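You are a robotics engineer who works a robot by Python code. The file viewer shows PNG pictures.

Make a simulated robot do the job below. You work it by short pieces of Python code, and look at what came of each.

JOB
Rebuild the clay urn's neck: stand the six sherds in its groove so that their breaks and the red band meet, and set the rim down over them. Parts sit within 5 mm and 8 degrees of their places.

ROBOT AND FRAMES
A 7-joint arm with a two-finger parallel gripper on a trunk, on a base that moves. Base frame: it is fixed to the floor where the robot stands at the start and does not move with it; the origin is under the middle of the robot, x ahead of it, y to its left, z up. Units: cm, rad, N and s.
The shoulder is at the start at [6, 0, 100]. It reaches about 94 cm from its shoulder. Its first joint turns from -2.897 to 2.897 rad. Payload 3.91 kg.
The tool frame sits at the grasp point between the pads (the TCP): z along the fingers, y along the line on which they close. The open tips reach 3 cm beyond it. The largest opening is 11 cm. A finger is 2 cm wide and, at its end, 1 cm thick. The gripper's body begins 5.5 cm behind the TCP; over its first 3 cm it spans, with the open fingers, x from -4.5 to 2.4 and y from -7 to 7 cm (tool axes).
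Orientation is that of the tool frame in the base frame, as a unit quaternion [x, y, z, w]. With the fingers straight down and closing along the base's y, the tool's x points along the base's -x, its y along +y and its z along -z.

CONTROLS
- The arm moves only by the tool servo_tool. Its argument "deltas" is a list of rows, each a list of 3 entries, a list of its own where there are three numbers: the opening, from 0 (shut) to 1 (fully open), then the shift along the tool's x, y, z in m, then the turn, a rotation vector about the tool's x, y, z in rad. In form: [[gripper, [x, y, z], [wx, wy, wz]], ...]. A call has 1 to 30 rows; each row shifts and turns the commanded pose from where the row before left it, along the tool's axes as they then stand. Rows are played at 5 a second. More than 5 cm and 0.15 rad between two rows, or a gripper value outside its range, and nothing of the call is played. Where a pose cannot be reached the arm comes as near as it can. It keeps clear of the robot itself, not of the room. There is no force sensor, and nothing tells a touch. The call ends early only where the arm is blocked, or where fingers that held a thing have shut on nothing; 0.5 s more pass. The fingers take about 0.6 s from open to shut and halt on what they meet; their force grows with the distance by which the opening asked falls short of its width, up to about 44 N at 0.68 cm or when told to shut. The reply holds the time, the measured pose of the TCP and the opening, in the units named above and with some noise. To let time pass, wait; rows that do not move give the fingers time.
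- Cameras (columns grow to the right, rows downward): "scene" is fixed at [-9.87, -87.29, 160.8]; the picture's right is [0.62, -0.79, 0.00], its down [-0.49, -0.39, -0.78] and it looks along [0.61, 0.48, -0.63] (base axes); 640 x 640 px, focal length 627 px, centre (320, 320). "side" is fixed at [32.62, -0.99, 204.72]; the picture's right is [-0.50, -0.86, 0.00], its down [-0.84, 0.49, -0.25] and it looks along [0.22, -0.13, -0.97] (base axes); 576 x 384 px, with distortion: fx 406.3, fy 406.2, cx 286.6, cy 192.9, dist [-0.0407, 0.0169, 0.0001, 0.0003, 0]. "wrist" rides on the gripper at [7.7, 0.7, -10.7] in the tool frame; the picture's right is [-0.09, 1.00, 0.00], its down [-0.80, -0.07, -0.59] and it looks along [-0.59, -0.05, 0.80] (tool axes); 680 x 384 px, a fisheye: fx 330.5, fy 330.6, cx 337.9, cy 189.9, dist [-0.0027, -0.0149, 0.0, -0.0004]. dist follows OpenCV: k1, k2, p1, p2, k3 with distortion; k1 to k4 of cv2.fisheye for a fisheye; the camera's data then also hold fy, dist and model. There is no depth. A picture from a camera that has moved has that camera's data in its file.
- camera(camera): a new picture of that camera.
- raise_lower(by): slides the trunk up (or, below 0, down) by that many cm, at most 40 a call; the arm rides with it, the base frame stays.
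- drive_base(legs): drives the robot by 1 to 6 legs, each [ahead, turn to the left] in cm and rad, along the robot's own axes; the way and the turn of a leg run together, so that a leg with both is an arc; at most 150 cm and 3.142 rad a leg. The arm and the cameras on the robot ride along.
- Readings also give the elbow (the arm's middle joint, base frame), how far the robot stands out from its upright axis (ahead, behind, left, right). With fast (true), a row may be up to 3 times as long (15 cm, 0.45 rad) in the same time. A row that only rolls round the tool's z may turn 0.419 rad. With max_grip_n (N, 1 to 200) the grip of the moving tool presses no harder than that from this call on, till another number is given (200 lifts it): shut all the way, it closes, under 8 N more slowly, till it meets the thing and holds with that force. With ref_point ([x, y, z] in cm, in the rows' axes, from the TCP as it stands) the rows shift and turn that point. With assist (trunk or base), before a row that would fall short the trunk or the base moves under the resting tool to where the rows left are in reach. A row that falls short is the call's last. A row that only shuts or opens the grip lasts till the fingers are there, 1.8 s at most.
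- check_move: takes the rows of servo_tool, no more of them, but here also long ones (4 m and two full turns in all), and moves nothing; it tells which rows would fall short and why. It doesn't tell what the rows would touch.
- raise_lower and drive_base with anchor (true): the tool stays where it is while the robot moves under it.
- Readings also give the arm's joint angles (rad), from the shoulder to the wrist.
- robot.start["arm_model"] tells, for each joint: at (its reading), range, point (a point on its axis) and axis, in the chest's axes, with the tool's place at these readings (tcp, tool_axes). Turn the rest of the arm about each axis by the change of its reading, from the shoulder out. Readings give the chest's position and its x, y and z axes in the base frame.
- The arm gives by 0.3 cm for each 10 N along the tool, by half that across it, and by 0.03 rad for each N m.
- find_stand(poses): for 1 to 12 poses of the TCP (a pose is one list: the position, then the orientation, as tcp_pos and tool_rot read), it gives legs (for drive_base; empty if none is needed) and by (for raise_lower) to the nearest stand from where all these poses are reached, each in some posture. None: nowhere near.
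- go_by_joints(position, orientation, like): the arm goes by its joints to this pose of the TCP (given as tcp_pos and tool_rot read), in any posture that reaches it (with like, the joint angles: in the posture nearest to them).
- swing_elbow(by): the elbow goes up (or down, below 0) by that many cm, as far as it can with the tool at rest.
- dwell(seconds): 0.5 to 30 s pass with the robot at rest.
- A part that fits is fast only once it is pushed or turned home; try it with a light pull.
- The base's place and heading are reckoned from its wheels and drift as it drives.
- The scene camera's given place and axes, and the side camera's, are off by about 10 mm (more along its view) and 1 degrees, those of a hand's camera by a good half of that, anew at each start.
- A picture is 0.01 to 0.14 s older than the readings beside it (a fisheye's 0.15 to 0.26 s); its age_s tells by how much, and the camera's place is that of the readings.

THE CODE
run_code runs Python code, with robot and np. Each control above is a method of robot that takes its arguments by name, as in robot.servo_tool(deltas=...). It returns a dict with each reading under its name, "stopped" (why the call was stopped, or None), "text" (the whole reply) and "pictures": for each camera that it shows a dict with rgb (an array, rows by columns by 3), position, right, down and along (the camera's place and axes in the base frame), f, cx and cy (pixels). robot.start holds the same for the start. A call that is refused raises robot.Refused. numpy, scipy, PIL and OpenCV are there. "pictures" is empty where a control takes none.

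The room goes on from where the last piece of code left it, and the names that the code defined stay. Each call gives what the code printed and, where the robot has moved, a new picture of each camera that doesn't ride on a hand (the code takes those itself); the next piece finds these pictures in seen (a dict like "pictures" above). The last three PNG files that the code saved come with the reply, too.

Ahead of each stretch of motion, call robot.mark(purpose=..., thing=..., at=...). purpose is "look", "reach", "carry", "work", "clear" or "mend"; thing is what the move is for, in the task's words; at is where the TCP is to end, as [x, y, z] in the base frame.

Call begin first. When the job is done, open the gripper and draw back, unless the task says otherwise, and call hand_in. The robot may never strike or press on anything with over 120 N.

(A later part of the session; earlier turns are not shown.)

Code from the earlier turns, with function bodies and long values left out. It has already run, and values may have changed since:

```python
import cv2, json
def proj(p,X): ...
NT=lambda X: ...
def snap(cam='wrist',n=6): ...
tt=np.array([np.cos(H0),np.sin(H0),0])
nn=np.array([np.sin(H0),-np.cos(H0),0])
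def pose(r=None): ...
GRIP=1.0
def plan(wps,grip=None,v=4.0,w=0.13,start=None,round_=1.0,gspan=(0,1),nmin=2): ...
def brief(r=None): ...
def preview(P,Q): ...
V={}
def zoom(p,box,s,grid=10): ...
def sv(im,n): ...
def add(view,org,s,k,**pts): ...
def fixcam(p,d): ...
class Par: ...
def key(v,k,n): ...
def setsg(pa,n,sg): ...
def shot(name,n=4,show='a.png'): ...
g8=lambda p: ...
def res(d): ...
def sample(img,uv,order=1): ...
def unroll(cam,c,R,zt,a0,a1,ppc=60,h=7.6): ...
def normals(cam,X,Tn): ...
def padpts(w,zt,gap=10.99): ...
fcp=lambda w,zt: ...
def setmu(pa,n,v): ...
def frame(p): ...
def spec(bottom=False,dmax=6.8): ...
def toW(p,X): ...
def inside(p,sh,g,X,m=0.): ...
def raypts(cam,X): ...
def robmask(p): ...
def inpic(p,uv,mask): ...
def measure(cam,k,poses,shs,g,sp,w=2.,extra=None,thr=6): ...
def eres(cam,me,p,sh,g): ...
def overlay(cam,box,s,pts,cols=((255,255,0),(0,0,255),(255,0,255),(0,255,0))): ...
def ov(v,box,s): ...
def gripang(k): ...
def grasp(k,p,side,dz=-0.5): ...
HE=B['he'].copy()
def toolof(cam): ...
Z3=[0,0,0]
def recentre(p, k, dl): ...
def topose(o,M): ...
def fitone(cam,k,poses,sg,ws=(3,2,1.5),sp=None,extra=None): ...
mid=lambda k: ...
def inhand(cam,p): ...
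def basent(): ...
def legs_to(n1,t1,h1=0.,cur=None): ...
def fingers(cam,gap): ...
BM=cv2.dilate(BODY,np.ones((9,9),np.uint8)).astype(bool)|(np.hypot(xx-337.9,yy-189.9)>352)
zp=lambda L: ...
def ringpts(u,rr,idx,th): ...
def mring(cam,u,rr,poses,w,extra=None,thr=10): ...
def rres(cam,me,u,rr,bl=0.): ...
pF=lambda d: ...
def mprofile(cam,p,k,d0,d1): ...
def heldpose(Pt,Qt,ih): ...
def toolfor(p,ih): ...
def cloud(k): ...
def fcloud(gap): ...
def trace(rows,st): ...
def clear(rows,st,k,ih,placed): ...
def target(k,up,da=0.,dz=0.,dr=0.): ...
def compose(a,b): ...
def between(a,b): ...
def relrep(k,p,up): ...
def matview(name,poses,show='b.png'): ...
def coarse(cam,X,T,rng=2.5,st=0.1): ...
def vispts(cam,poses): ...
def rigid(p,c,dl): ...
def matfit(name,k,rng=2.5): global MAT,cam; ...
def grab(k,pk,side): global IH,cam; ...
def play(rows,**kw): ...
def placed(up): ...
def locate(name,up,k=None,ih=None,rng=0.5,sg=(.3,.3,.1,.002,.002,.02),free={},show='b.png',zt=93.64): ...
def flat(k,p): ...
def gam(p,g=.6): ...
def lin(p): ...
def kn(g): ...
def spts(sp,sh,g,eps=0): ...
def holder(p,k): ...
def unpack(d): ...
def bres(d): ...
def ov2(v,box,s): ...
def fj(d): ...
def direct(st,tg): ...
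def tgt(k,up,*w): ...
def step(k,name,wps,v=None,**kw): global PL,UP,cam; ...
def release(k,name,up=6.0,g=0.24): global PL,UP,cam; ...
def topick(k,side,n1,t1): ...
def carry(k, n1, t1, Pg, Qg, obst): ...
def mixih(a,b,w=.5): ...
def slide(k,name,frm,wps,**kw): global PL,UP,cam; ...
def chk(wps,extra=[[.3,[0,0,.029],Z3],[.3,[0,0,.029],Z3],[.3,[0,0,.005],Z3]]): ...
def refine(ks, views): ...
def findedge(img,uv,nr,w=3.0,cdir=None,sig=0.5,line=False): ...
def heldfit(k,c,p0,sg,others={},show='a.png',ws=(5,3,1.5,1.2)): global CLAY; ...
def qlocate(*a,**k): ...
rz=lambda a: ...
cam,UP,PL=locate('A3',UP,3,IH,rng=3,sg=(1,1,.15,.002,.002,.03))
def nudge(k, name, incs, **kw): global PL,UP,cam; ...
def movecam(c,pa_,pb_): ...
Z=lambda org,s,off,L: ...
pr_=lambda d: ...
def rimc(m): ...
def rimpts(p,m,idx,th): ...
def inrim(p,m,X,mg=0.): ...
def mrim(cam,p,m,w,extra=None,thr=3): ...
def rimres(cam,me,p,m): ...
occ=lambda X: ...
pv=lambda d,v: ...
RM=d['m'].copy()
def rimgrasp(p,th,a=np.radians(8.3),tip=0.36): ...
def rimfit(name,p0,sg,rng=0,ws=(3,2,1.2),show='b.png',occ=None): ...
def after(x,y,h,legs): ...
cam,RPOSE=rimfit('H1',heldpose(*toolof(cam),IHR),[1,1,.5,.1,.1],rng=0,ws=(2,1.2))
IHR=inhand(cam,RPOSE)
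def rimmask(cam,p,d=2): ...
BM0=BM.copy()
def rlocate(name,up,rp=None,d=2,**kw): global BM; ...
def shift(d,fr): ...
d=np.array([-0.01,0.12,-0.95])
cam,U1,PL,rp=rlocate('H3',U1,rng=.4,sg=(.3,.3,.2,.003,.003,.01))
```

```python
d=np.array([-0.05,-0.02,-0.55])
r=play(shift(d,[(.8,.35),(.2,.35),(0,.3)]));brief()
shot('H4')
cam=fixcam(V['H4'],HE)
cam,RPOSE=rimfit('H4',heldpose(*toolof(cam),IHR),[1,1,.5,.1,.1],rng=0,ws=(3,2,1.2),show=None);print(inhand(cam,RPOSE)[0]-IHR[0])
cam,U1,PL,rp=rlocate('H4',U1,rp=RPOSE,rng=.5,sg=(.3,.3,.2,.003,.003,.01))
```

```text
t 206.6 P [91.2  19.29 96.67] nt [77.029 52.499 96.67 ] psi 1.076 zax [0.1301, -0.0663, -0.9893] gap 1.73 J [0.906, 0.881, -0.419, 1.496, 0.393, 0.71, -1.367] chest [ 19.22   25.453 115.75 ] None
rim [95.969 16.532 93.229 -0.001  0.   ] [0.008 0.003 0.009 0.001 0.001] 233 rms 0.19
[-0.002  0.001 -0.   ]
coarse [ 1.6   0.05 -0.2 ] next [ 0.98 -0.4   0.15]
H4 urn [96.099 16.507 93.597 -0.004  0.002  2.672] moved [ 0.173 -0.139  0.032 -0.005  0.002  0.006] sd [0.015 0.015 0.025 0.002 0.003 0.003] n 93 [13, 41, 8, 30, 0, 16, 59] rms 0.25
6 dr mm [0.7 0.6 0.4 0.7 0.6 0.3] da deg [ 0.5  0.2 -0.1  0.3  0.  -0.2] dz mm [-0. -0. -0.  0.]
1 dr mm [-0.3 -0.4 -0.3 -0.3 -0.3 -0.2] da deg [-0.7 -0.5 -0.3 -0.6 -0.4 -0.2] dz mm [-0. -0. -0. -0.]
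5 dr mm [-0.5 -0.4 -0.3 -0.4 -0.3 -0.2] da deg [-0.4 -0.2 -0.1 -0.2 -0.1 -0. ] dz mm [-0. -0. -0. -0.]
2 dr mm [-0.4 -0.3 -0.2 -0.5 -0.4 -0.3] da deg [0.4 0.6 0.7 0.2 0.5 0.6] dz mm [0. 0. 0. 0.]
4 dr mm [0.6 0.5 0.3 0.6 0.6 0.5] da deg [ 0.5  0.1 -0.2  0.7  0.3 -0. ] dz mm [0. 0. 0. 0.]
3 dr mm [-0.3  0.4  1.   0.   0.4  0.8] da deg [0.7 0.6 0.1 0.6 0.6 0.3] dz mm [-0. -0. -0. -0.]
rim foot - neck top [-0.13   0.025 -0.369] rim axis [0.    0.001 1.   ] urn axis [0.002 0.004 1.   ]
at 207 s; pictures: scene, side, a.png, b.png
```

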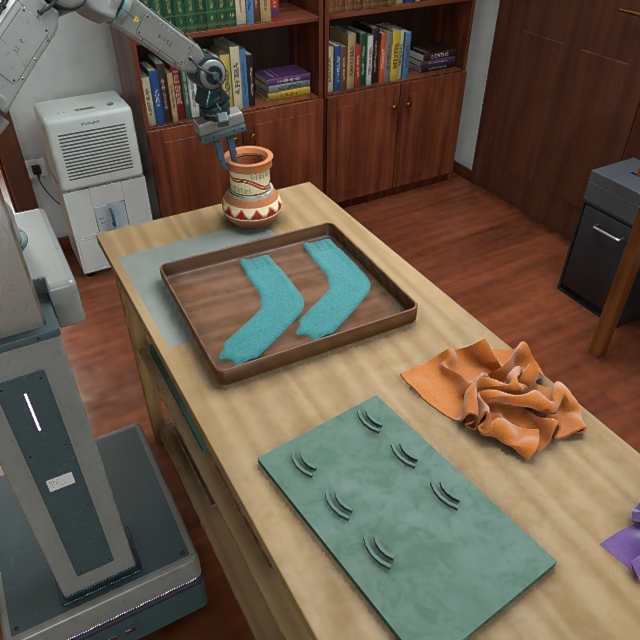

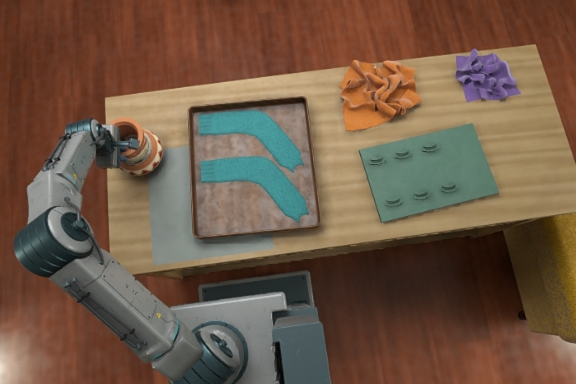

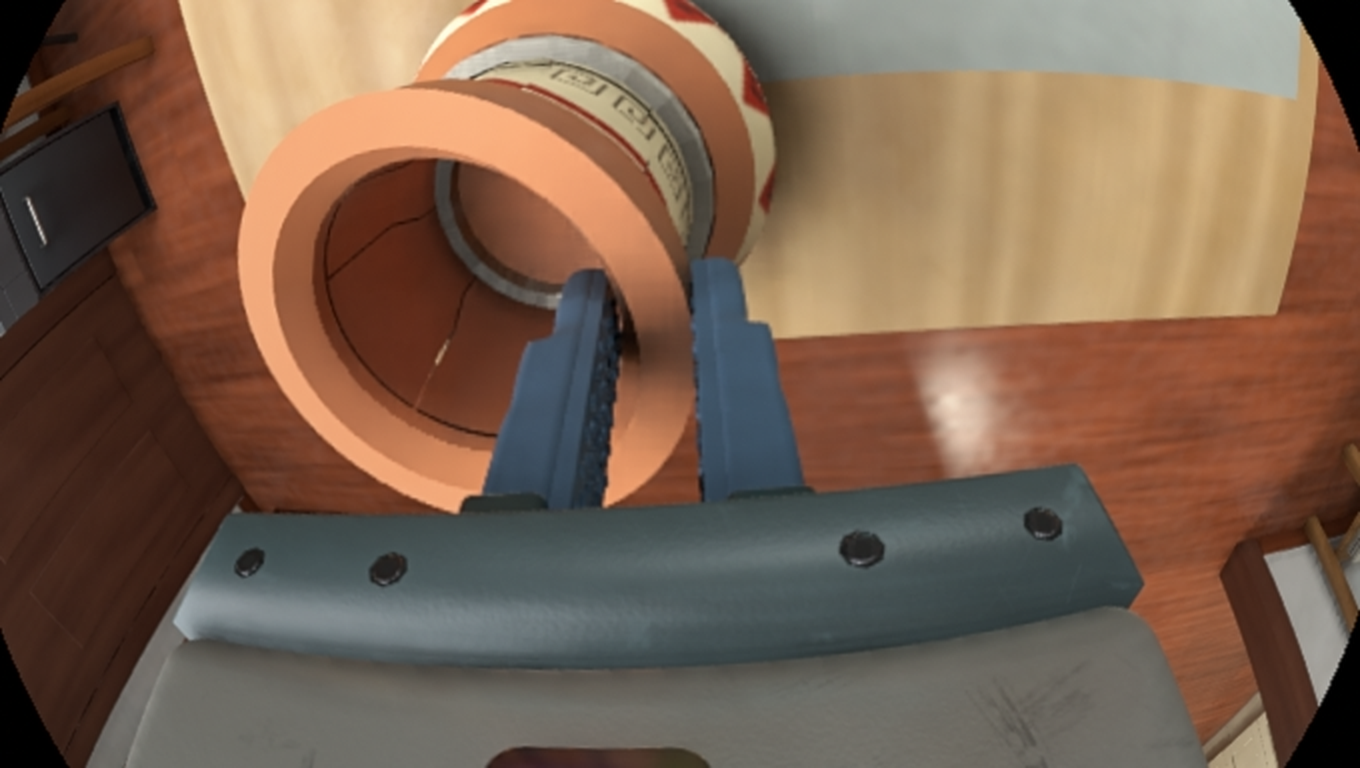

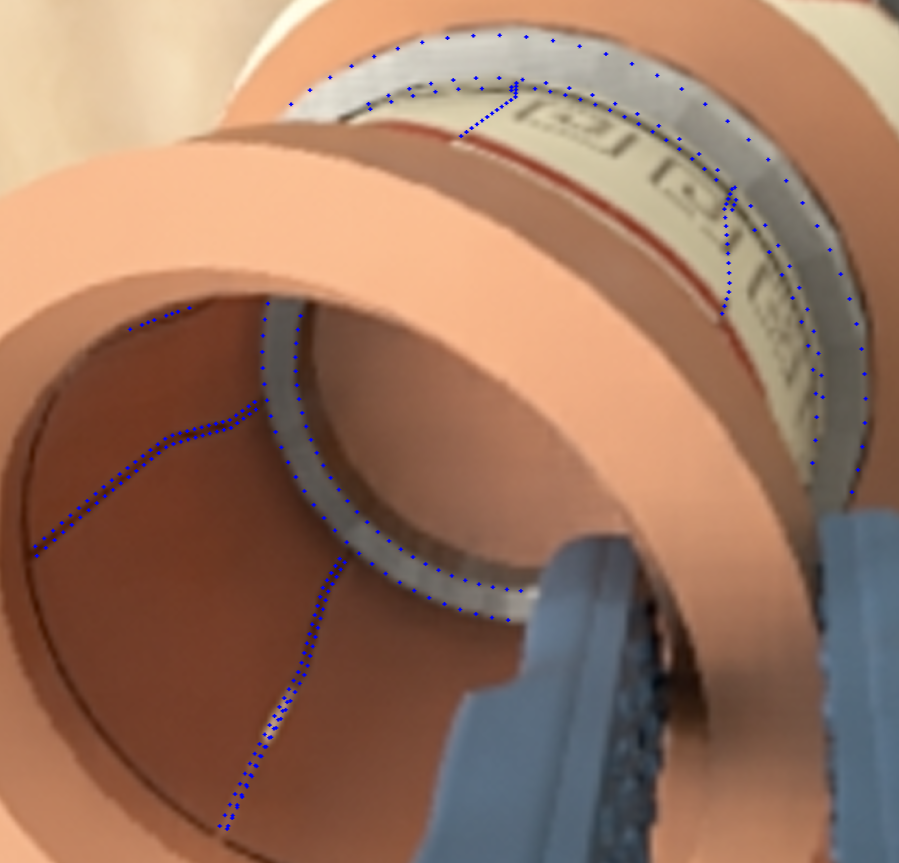

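```python
d=np.array([0.07,-0.01,-0.27])
r=play(shift(d,[(.7,.55),(.3,.45)]));brief()
shot('H5')
cam=fixcam(V['H5'],HE)
cam,RPOSE=rimfit('H5',heldpose(*toolof(cam),IHR),[1,1,.5,.1,.1],rng=0,ws=(3,2,1.2),show=None);print(inhand(cam,RPOSE)[0]-IHR[0])
cam,U1,PL,rp=rlocate('H5',U1,rp=RPOSE,rng=.5,sg=(.3,.3,.2,.003,.003,.01))
```

```text
t 208.0 P [91.3  19.19 96.32] nt [77.159 52.444 96.32 ] psi 1.074 zax [0.1328, -0.0672, -0.9889] gap 1.73 J [0.904, 0.885, -0.417, 1.494, 0.393, 0.705, -1.365] chest [ 19.22   25.453 115.75 ] None
rim [96.121 16.706 93.051 -0.003  0.001] [0.008 0.003 0.009 0.001 0.001] 217 rms 0.22
[-0.     0.005 -0.001]
coarse [1.6 0.1 0.1] next [ 1.03 -0.4  -0.4 ]
H5 urn [96.181 16.651 93.58  -0.002  0.     2.676] moved [ 0.082  0.144 -0.017  0.002 -0.002  0.004] sd [0.016 0.015 0.027 0.002 0.003 0.003] n 81 [10, 35, 8, 32, 0, 12, 52] rms 0.24
6 dr mm [0.7 0.6 0.5 0.7 0.6 0.4] da deg [ 0.6  0.2 -0.1  0.4  0.1 -0.2] dz mm [-0. -0. -0. -0.]
1 dr mm [-0.2 -0.3 -0.3 -0.2 -0.2 -0.2] da deg [-0.7 -0.6 -0.4 -0.6 -0.5 -0.4] dz mm [-0. -0. -0. -0.]
5 dr mm [-0.6 -0.5 -0.3 -0.5 -0.3 -0.2] da deg [-0.4 -0.1  0.1 -0.2 -0.   0.1] dz mm [-0. -0. -0. -0.]
2 dr mm [-0.4 -0.3 -0.2 -0.5 -0.4 -0.3] da deg [0.4 0.6 0.7 0.2 0.5 0.6] dz mm [0. 0. 0. 0.]
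4 dr mm [0.6 0.5 0.3 0.6 0.6 0.4] da deg [ 0.4  0.1 -0.2  0.6  0.3 -0.1] dz mm [0. 0. 0. 0.]
3 dr mm [-0.2  0.5  1.   0.1  0.5  0.8] da deg [0.7 0.6 0.  0.6 0.5 0.3] dz mm [-0. -0. -0. -0.]
rim foot - neck top [-0.06   0.055 -0.53 ] rim axis [0.001 0.003 1.   ] urn axis [0.    0.002 1.   ]
at 208 s; pictures: scene, side, a.png, b.png
```

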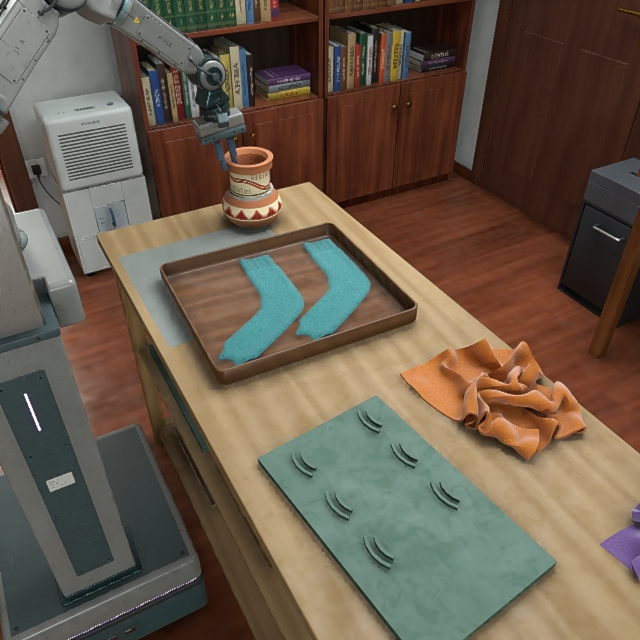

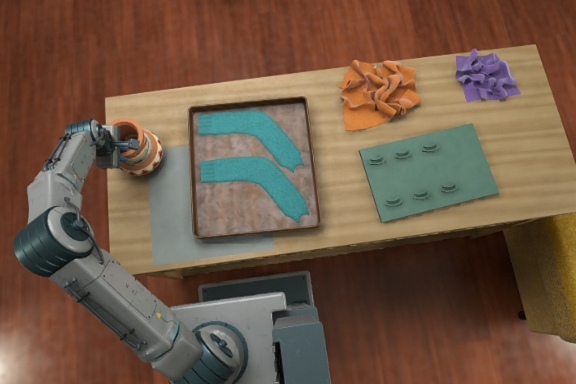

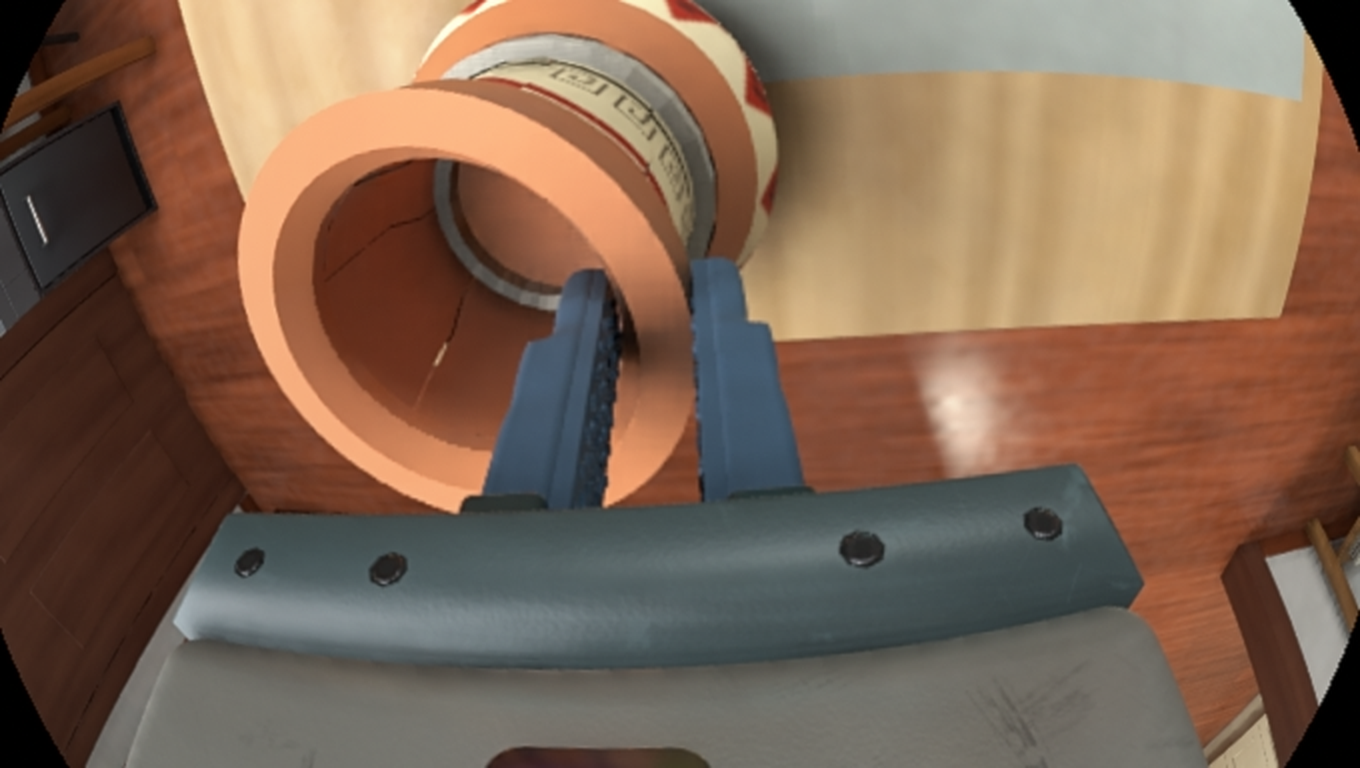

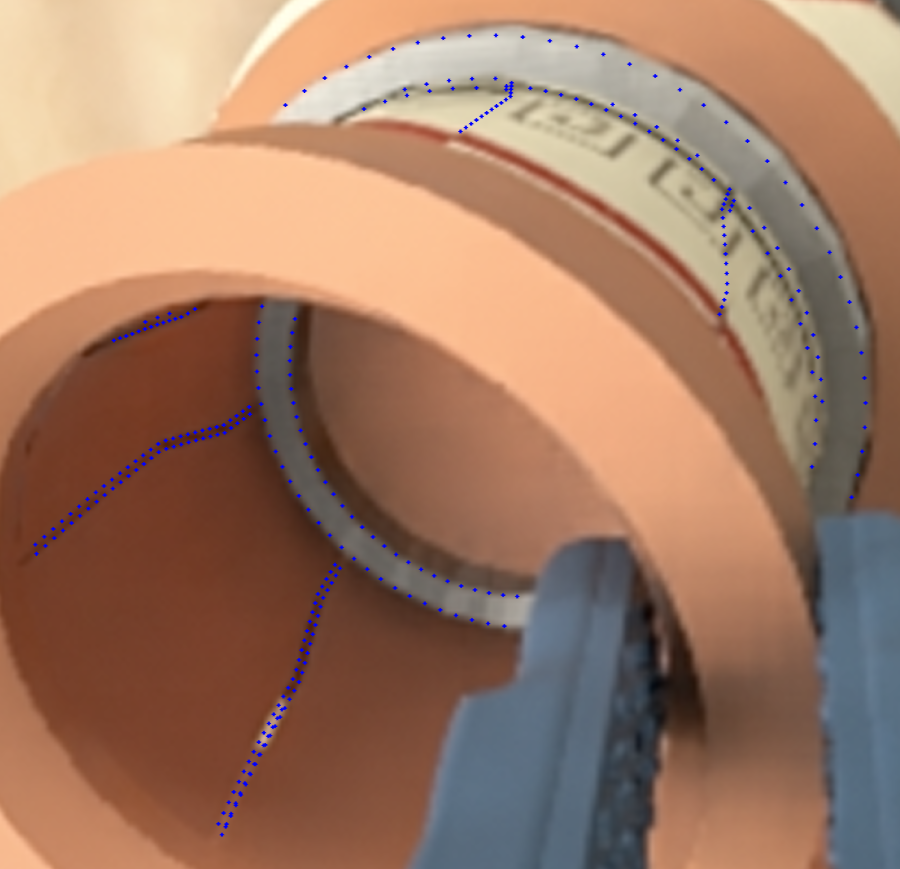

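```python
P0,Q0=pose();za=Q0.apply([0,0,1])
Pe=P0+np.array([0,0,11.])-5*nn-7*tt
robot.mark(purpose='clear',thing='rim',at=Pe.tolist())
pre=[[0.34,Z3,Z3]]
g=GRIP;GRIP=0.34
rows=pre+plan([(P0-za*4.8,Q0),(Pe,Q0)],grip=0.5,v=[1.5,3.0],gspan=(.5,1))
GRIP=g
r=play(rows);brief()
shot('END')
g=np.r_[U1[:2],93.03,0,0,0]
cam,RPOSE=rimfit('END',g,[1,1,.5,.1,.1],rng=.8,ws=(3,2,1.2),show='c.png')
cam,U2,PL,rp=rlocate('END',np.r_[RPOSE[:2],U1[2:]],rp=RPOSE,rng=.5,sg=(.3,.3,.2,.003,.003,.01))
```

```text
t 211.0 P [ 84.07  14.6  107.43] nt [ 72.216  45.451 107.43 ] psi 1.074 zax [0.1345, -0.0661, -0.9887] gap 5.46 J [0.909, 0.567, -0.482, 1.731, 0.298, 0.773, -1.428] chest [ 19.275  25.529 115.78 ] None
coarse [ 4.94 -0.   -0.  ] next [ 1.92 -0.3   0.4 ]
rim [96.085 16.615 93.08  -0.004  0.001] [0.021 0.01  0.023 0.003 0.003] 180 rms 0.22
coarse [ 1.35  0.1  -0.05] next [ 1.03  0.5  -0.3 ]
END urn [96.16  16.633 93.586 -0.004  0.001  2.697] moved [ 0.075  0.018  0.005 -0.002  0.001  0.021] sd [0.027 0.018 0.053 0.002 0.003 0.004] n 82 [14, 43, 10, 12, 26, 27, 25] rms 0.37
6 dr mm [0.7 0.6 0.4 0.7 0.5 0.3] da deg [ 0.4  0.1 -0.2  0.1 -0.1 -0.3] dz mm [-0. -0. -0. -0.]
1 dr mm [-0.3 -0.4 -0.3 -0.3 -0.3 -0.2] da deg [-0.7 -0.5 -0.3 -0.6 -0.4 -0.2] dz mm [-0. -0. -0. -0.]
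5 dr mm [-0.5 -0.4 -0.2 -0.4 -0.3 -0.1] da deg [-0.4 -0.2 -0.1 -0.3 -0.1 -0.1] dz mm [-0. -0. -0. -0.]
2 dr mm [-0.6 -0.4 -0.2 -0.6 -0.5 -0.4] da deg [0.3 0.6 0.8 0.1 0.4 0.6] dz mm [0. 0. 0. 0.]
4 dr mm [0.6 0.5 0.3 0.5 0.6 0.5] da deg [ 0.5  0.1 -0.2  0.7  0.4  0. ] dz mm [0. 0. 0. 0.]
3 dr mm [-0.5  0.1  0.7 -0.3  0.1  0.4] da deg [0.6 0.8 0.5 0.7 0.7 0.6] dz mm [-0. -0. -0. -0.]
rim foot - neck top [-0.075 -0.018 -0.506] rim axis [0.001 0.004 1.   ] urn axis [0.001 0.004 1.   ]
at 211 s; pictures: scene, side, a.png, c.png, b.png
```

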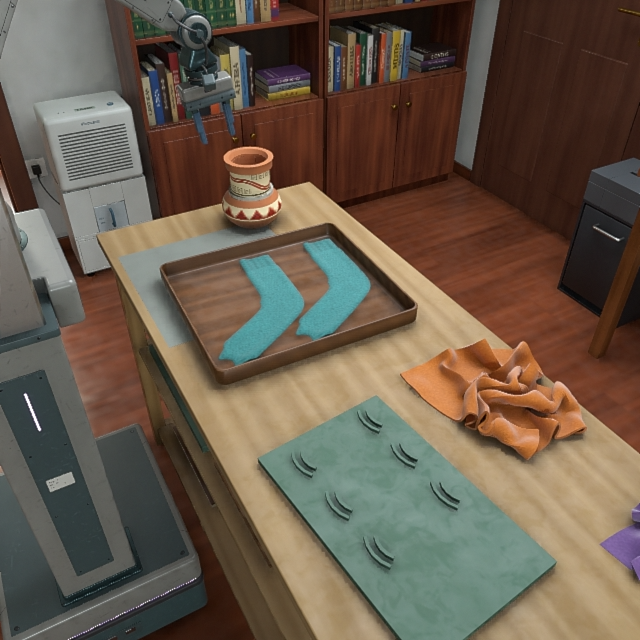

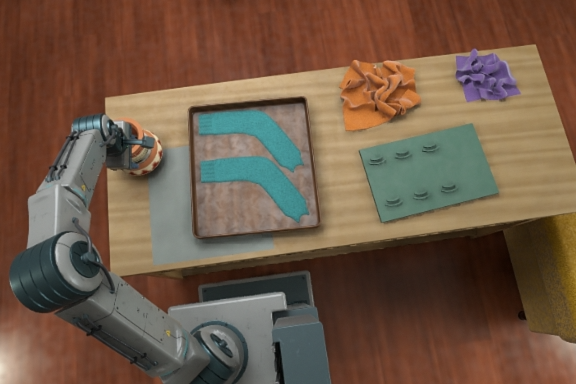

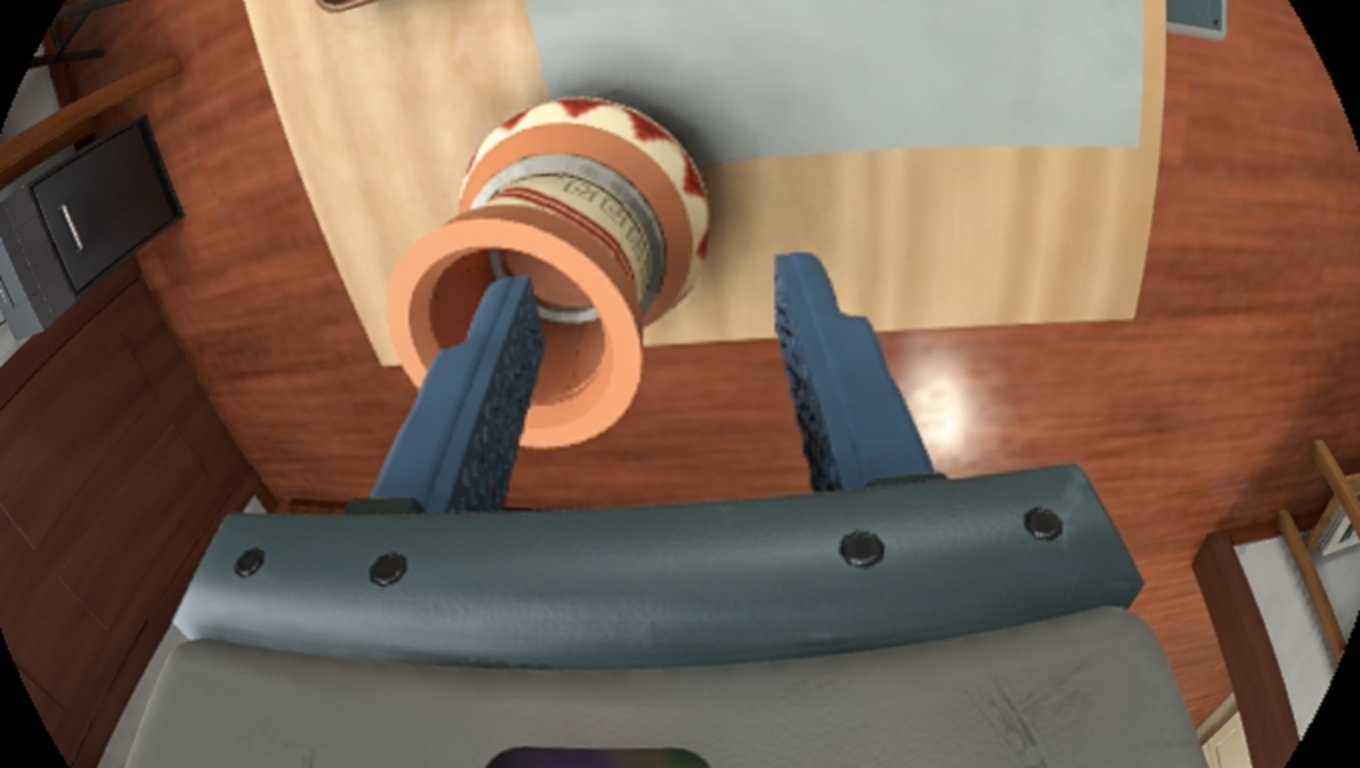

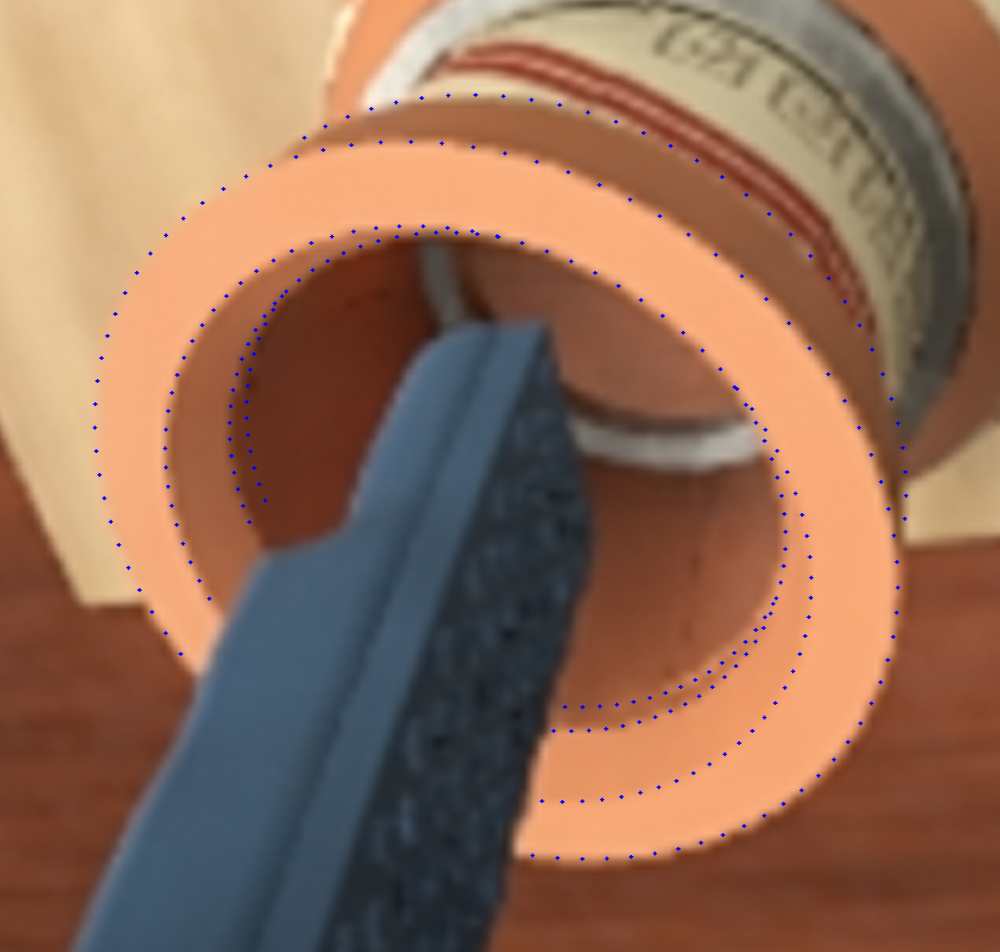

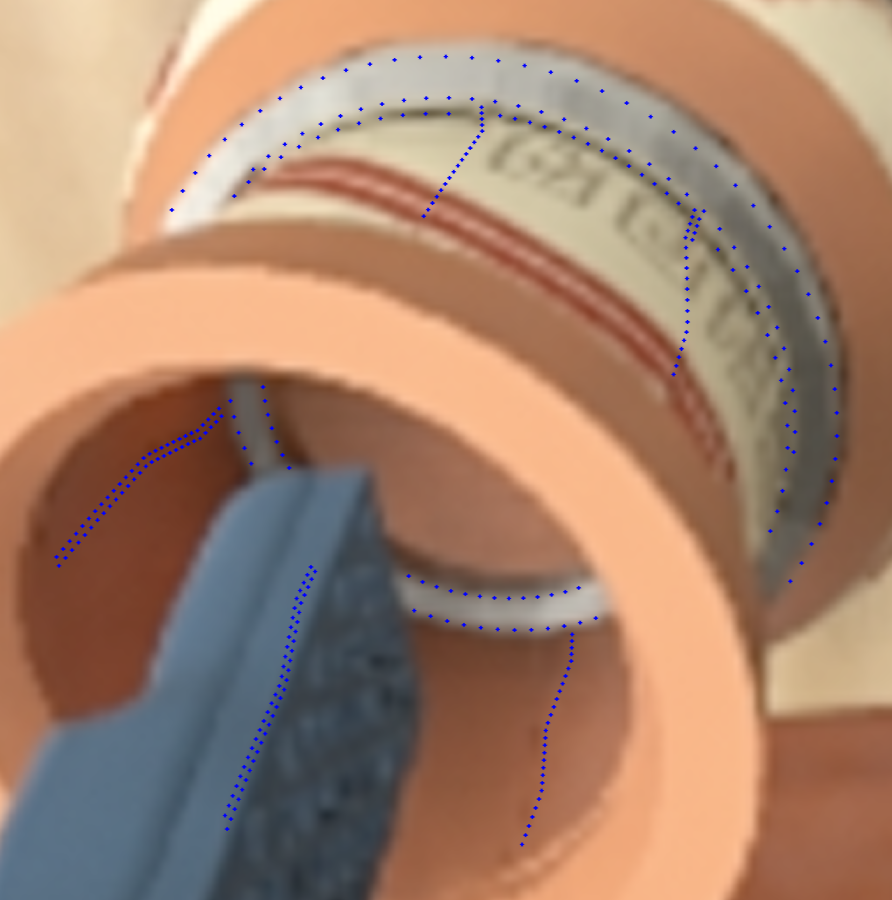

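```python
s=snap('scene',8);sd=snap('side',6)
sv(zoom(s,(205,130,300,240),9),'a.png')
st=robot.start['pictures']
sv(np.vstack([zoom(st['side'],(80,20,576,300),2),zoom(sd,(80,20,576,300),2)]),'b.png')
sv(np.hstack([st['scene']['rgb'],s['rgb']]),'c.png')
```

```text
at 211 s; pictures: a.png, b.png, c.png
```

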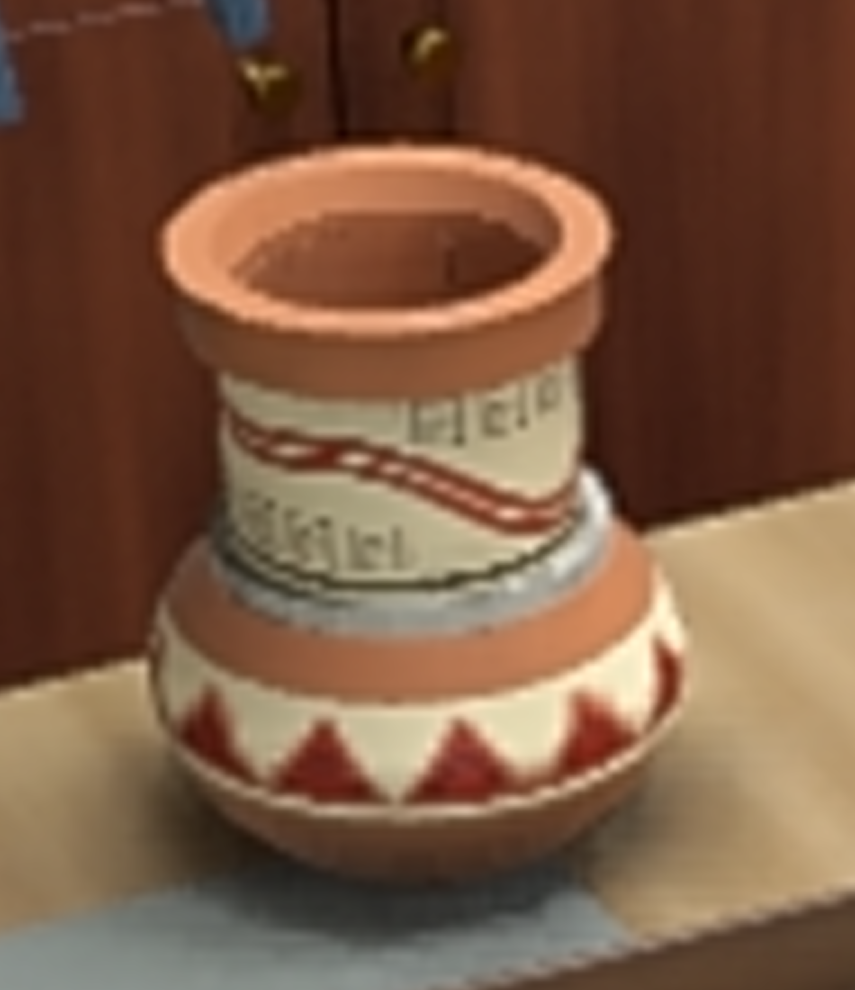

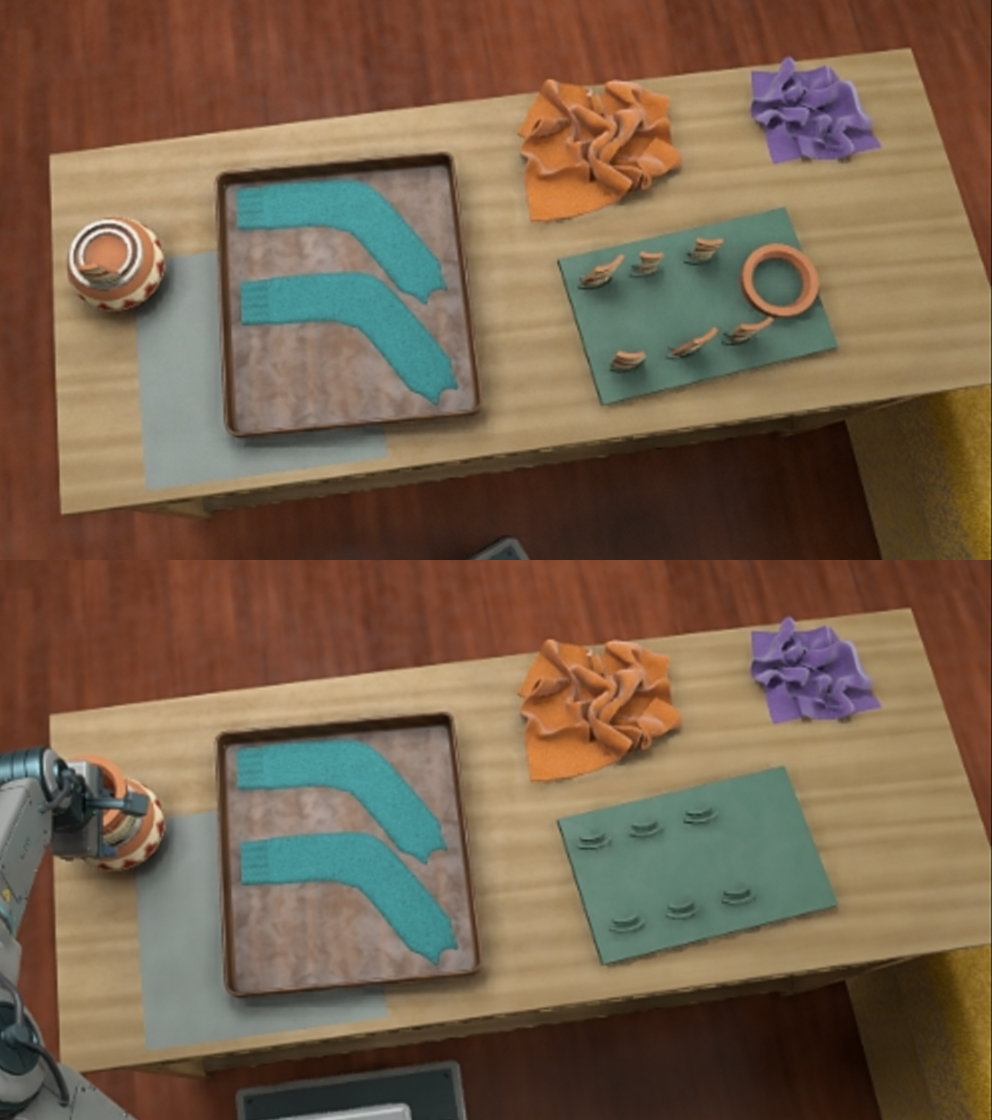

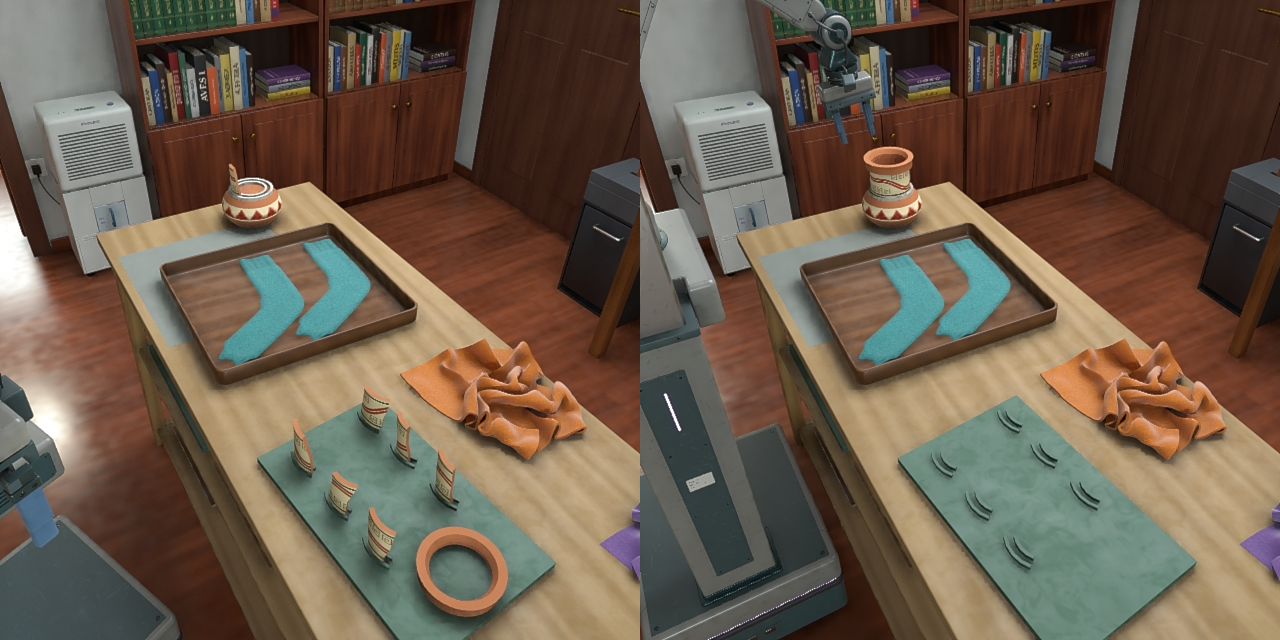

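Request:
hand_in()

```text
Handed in.
```

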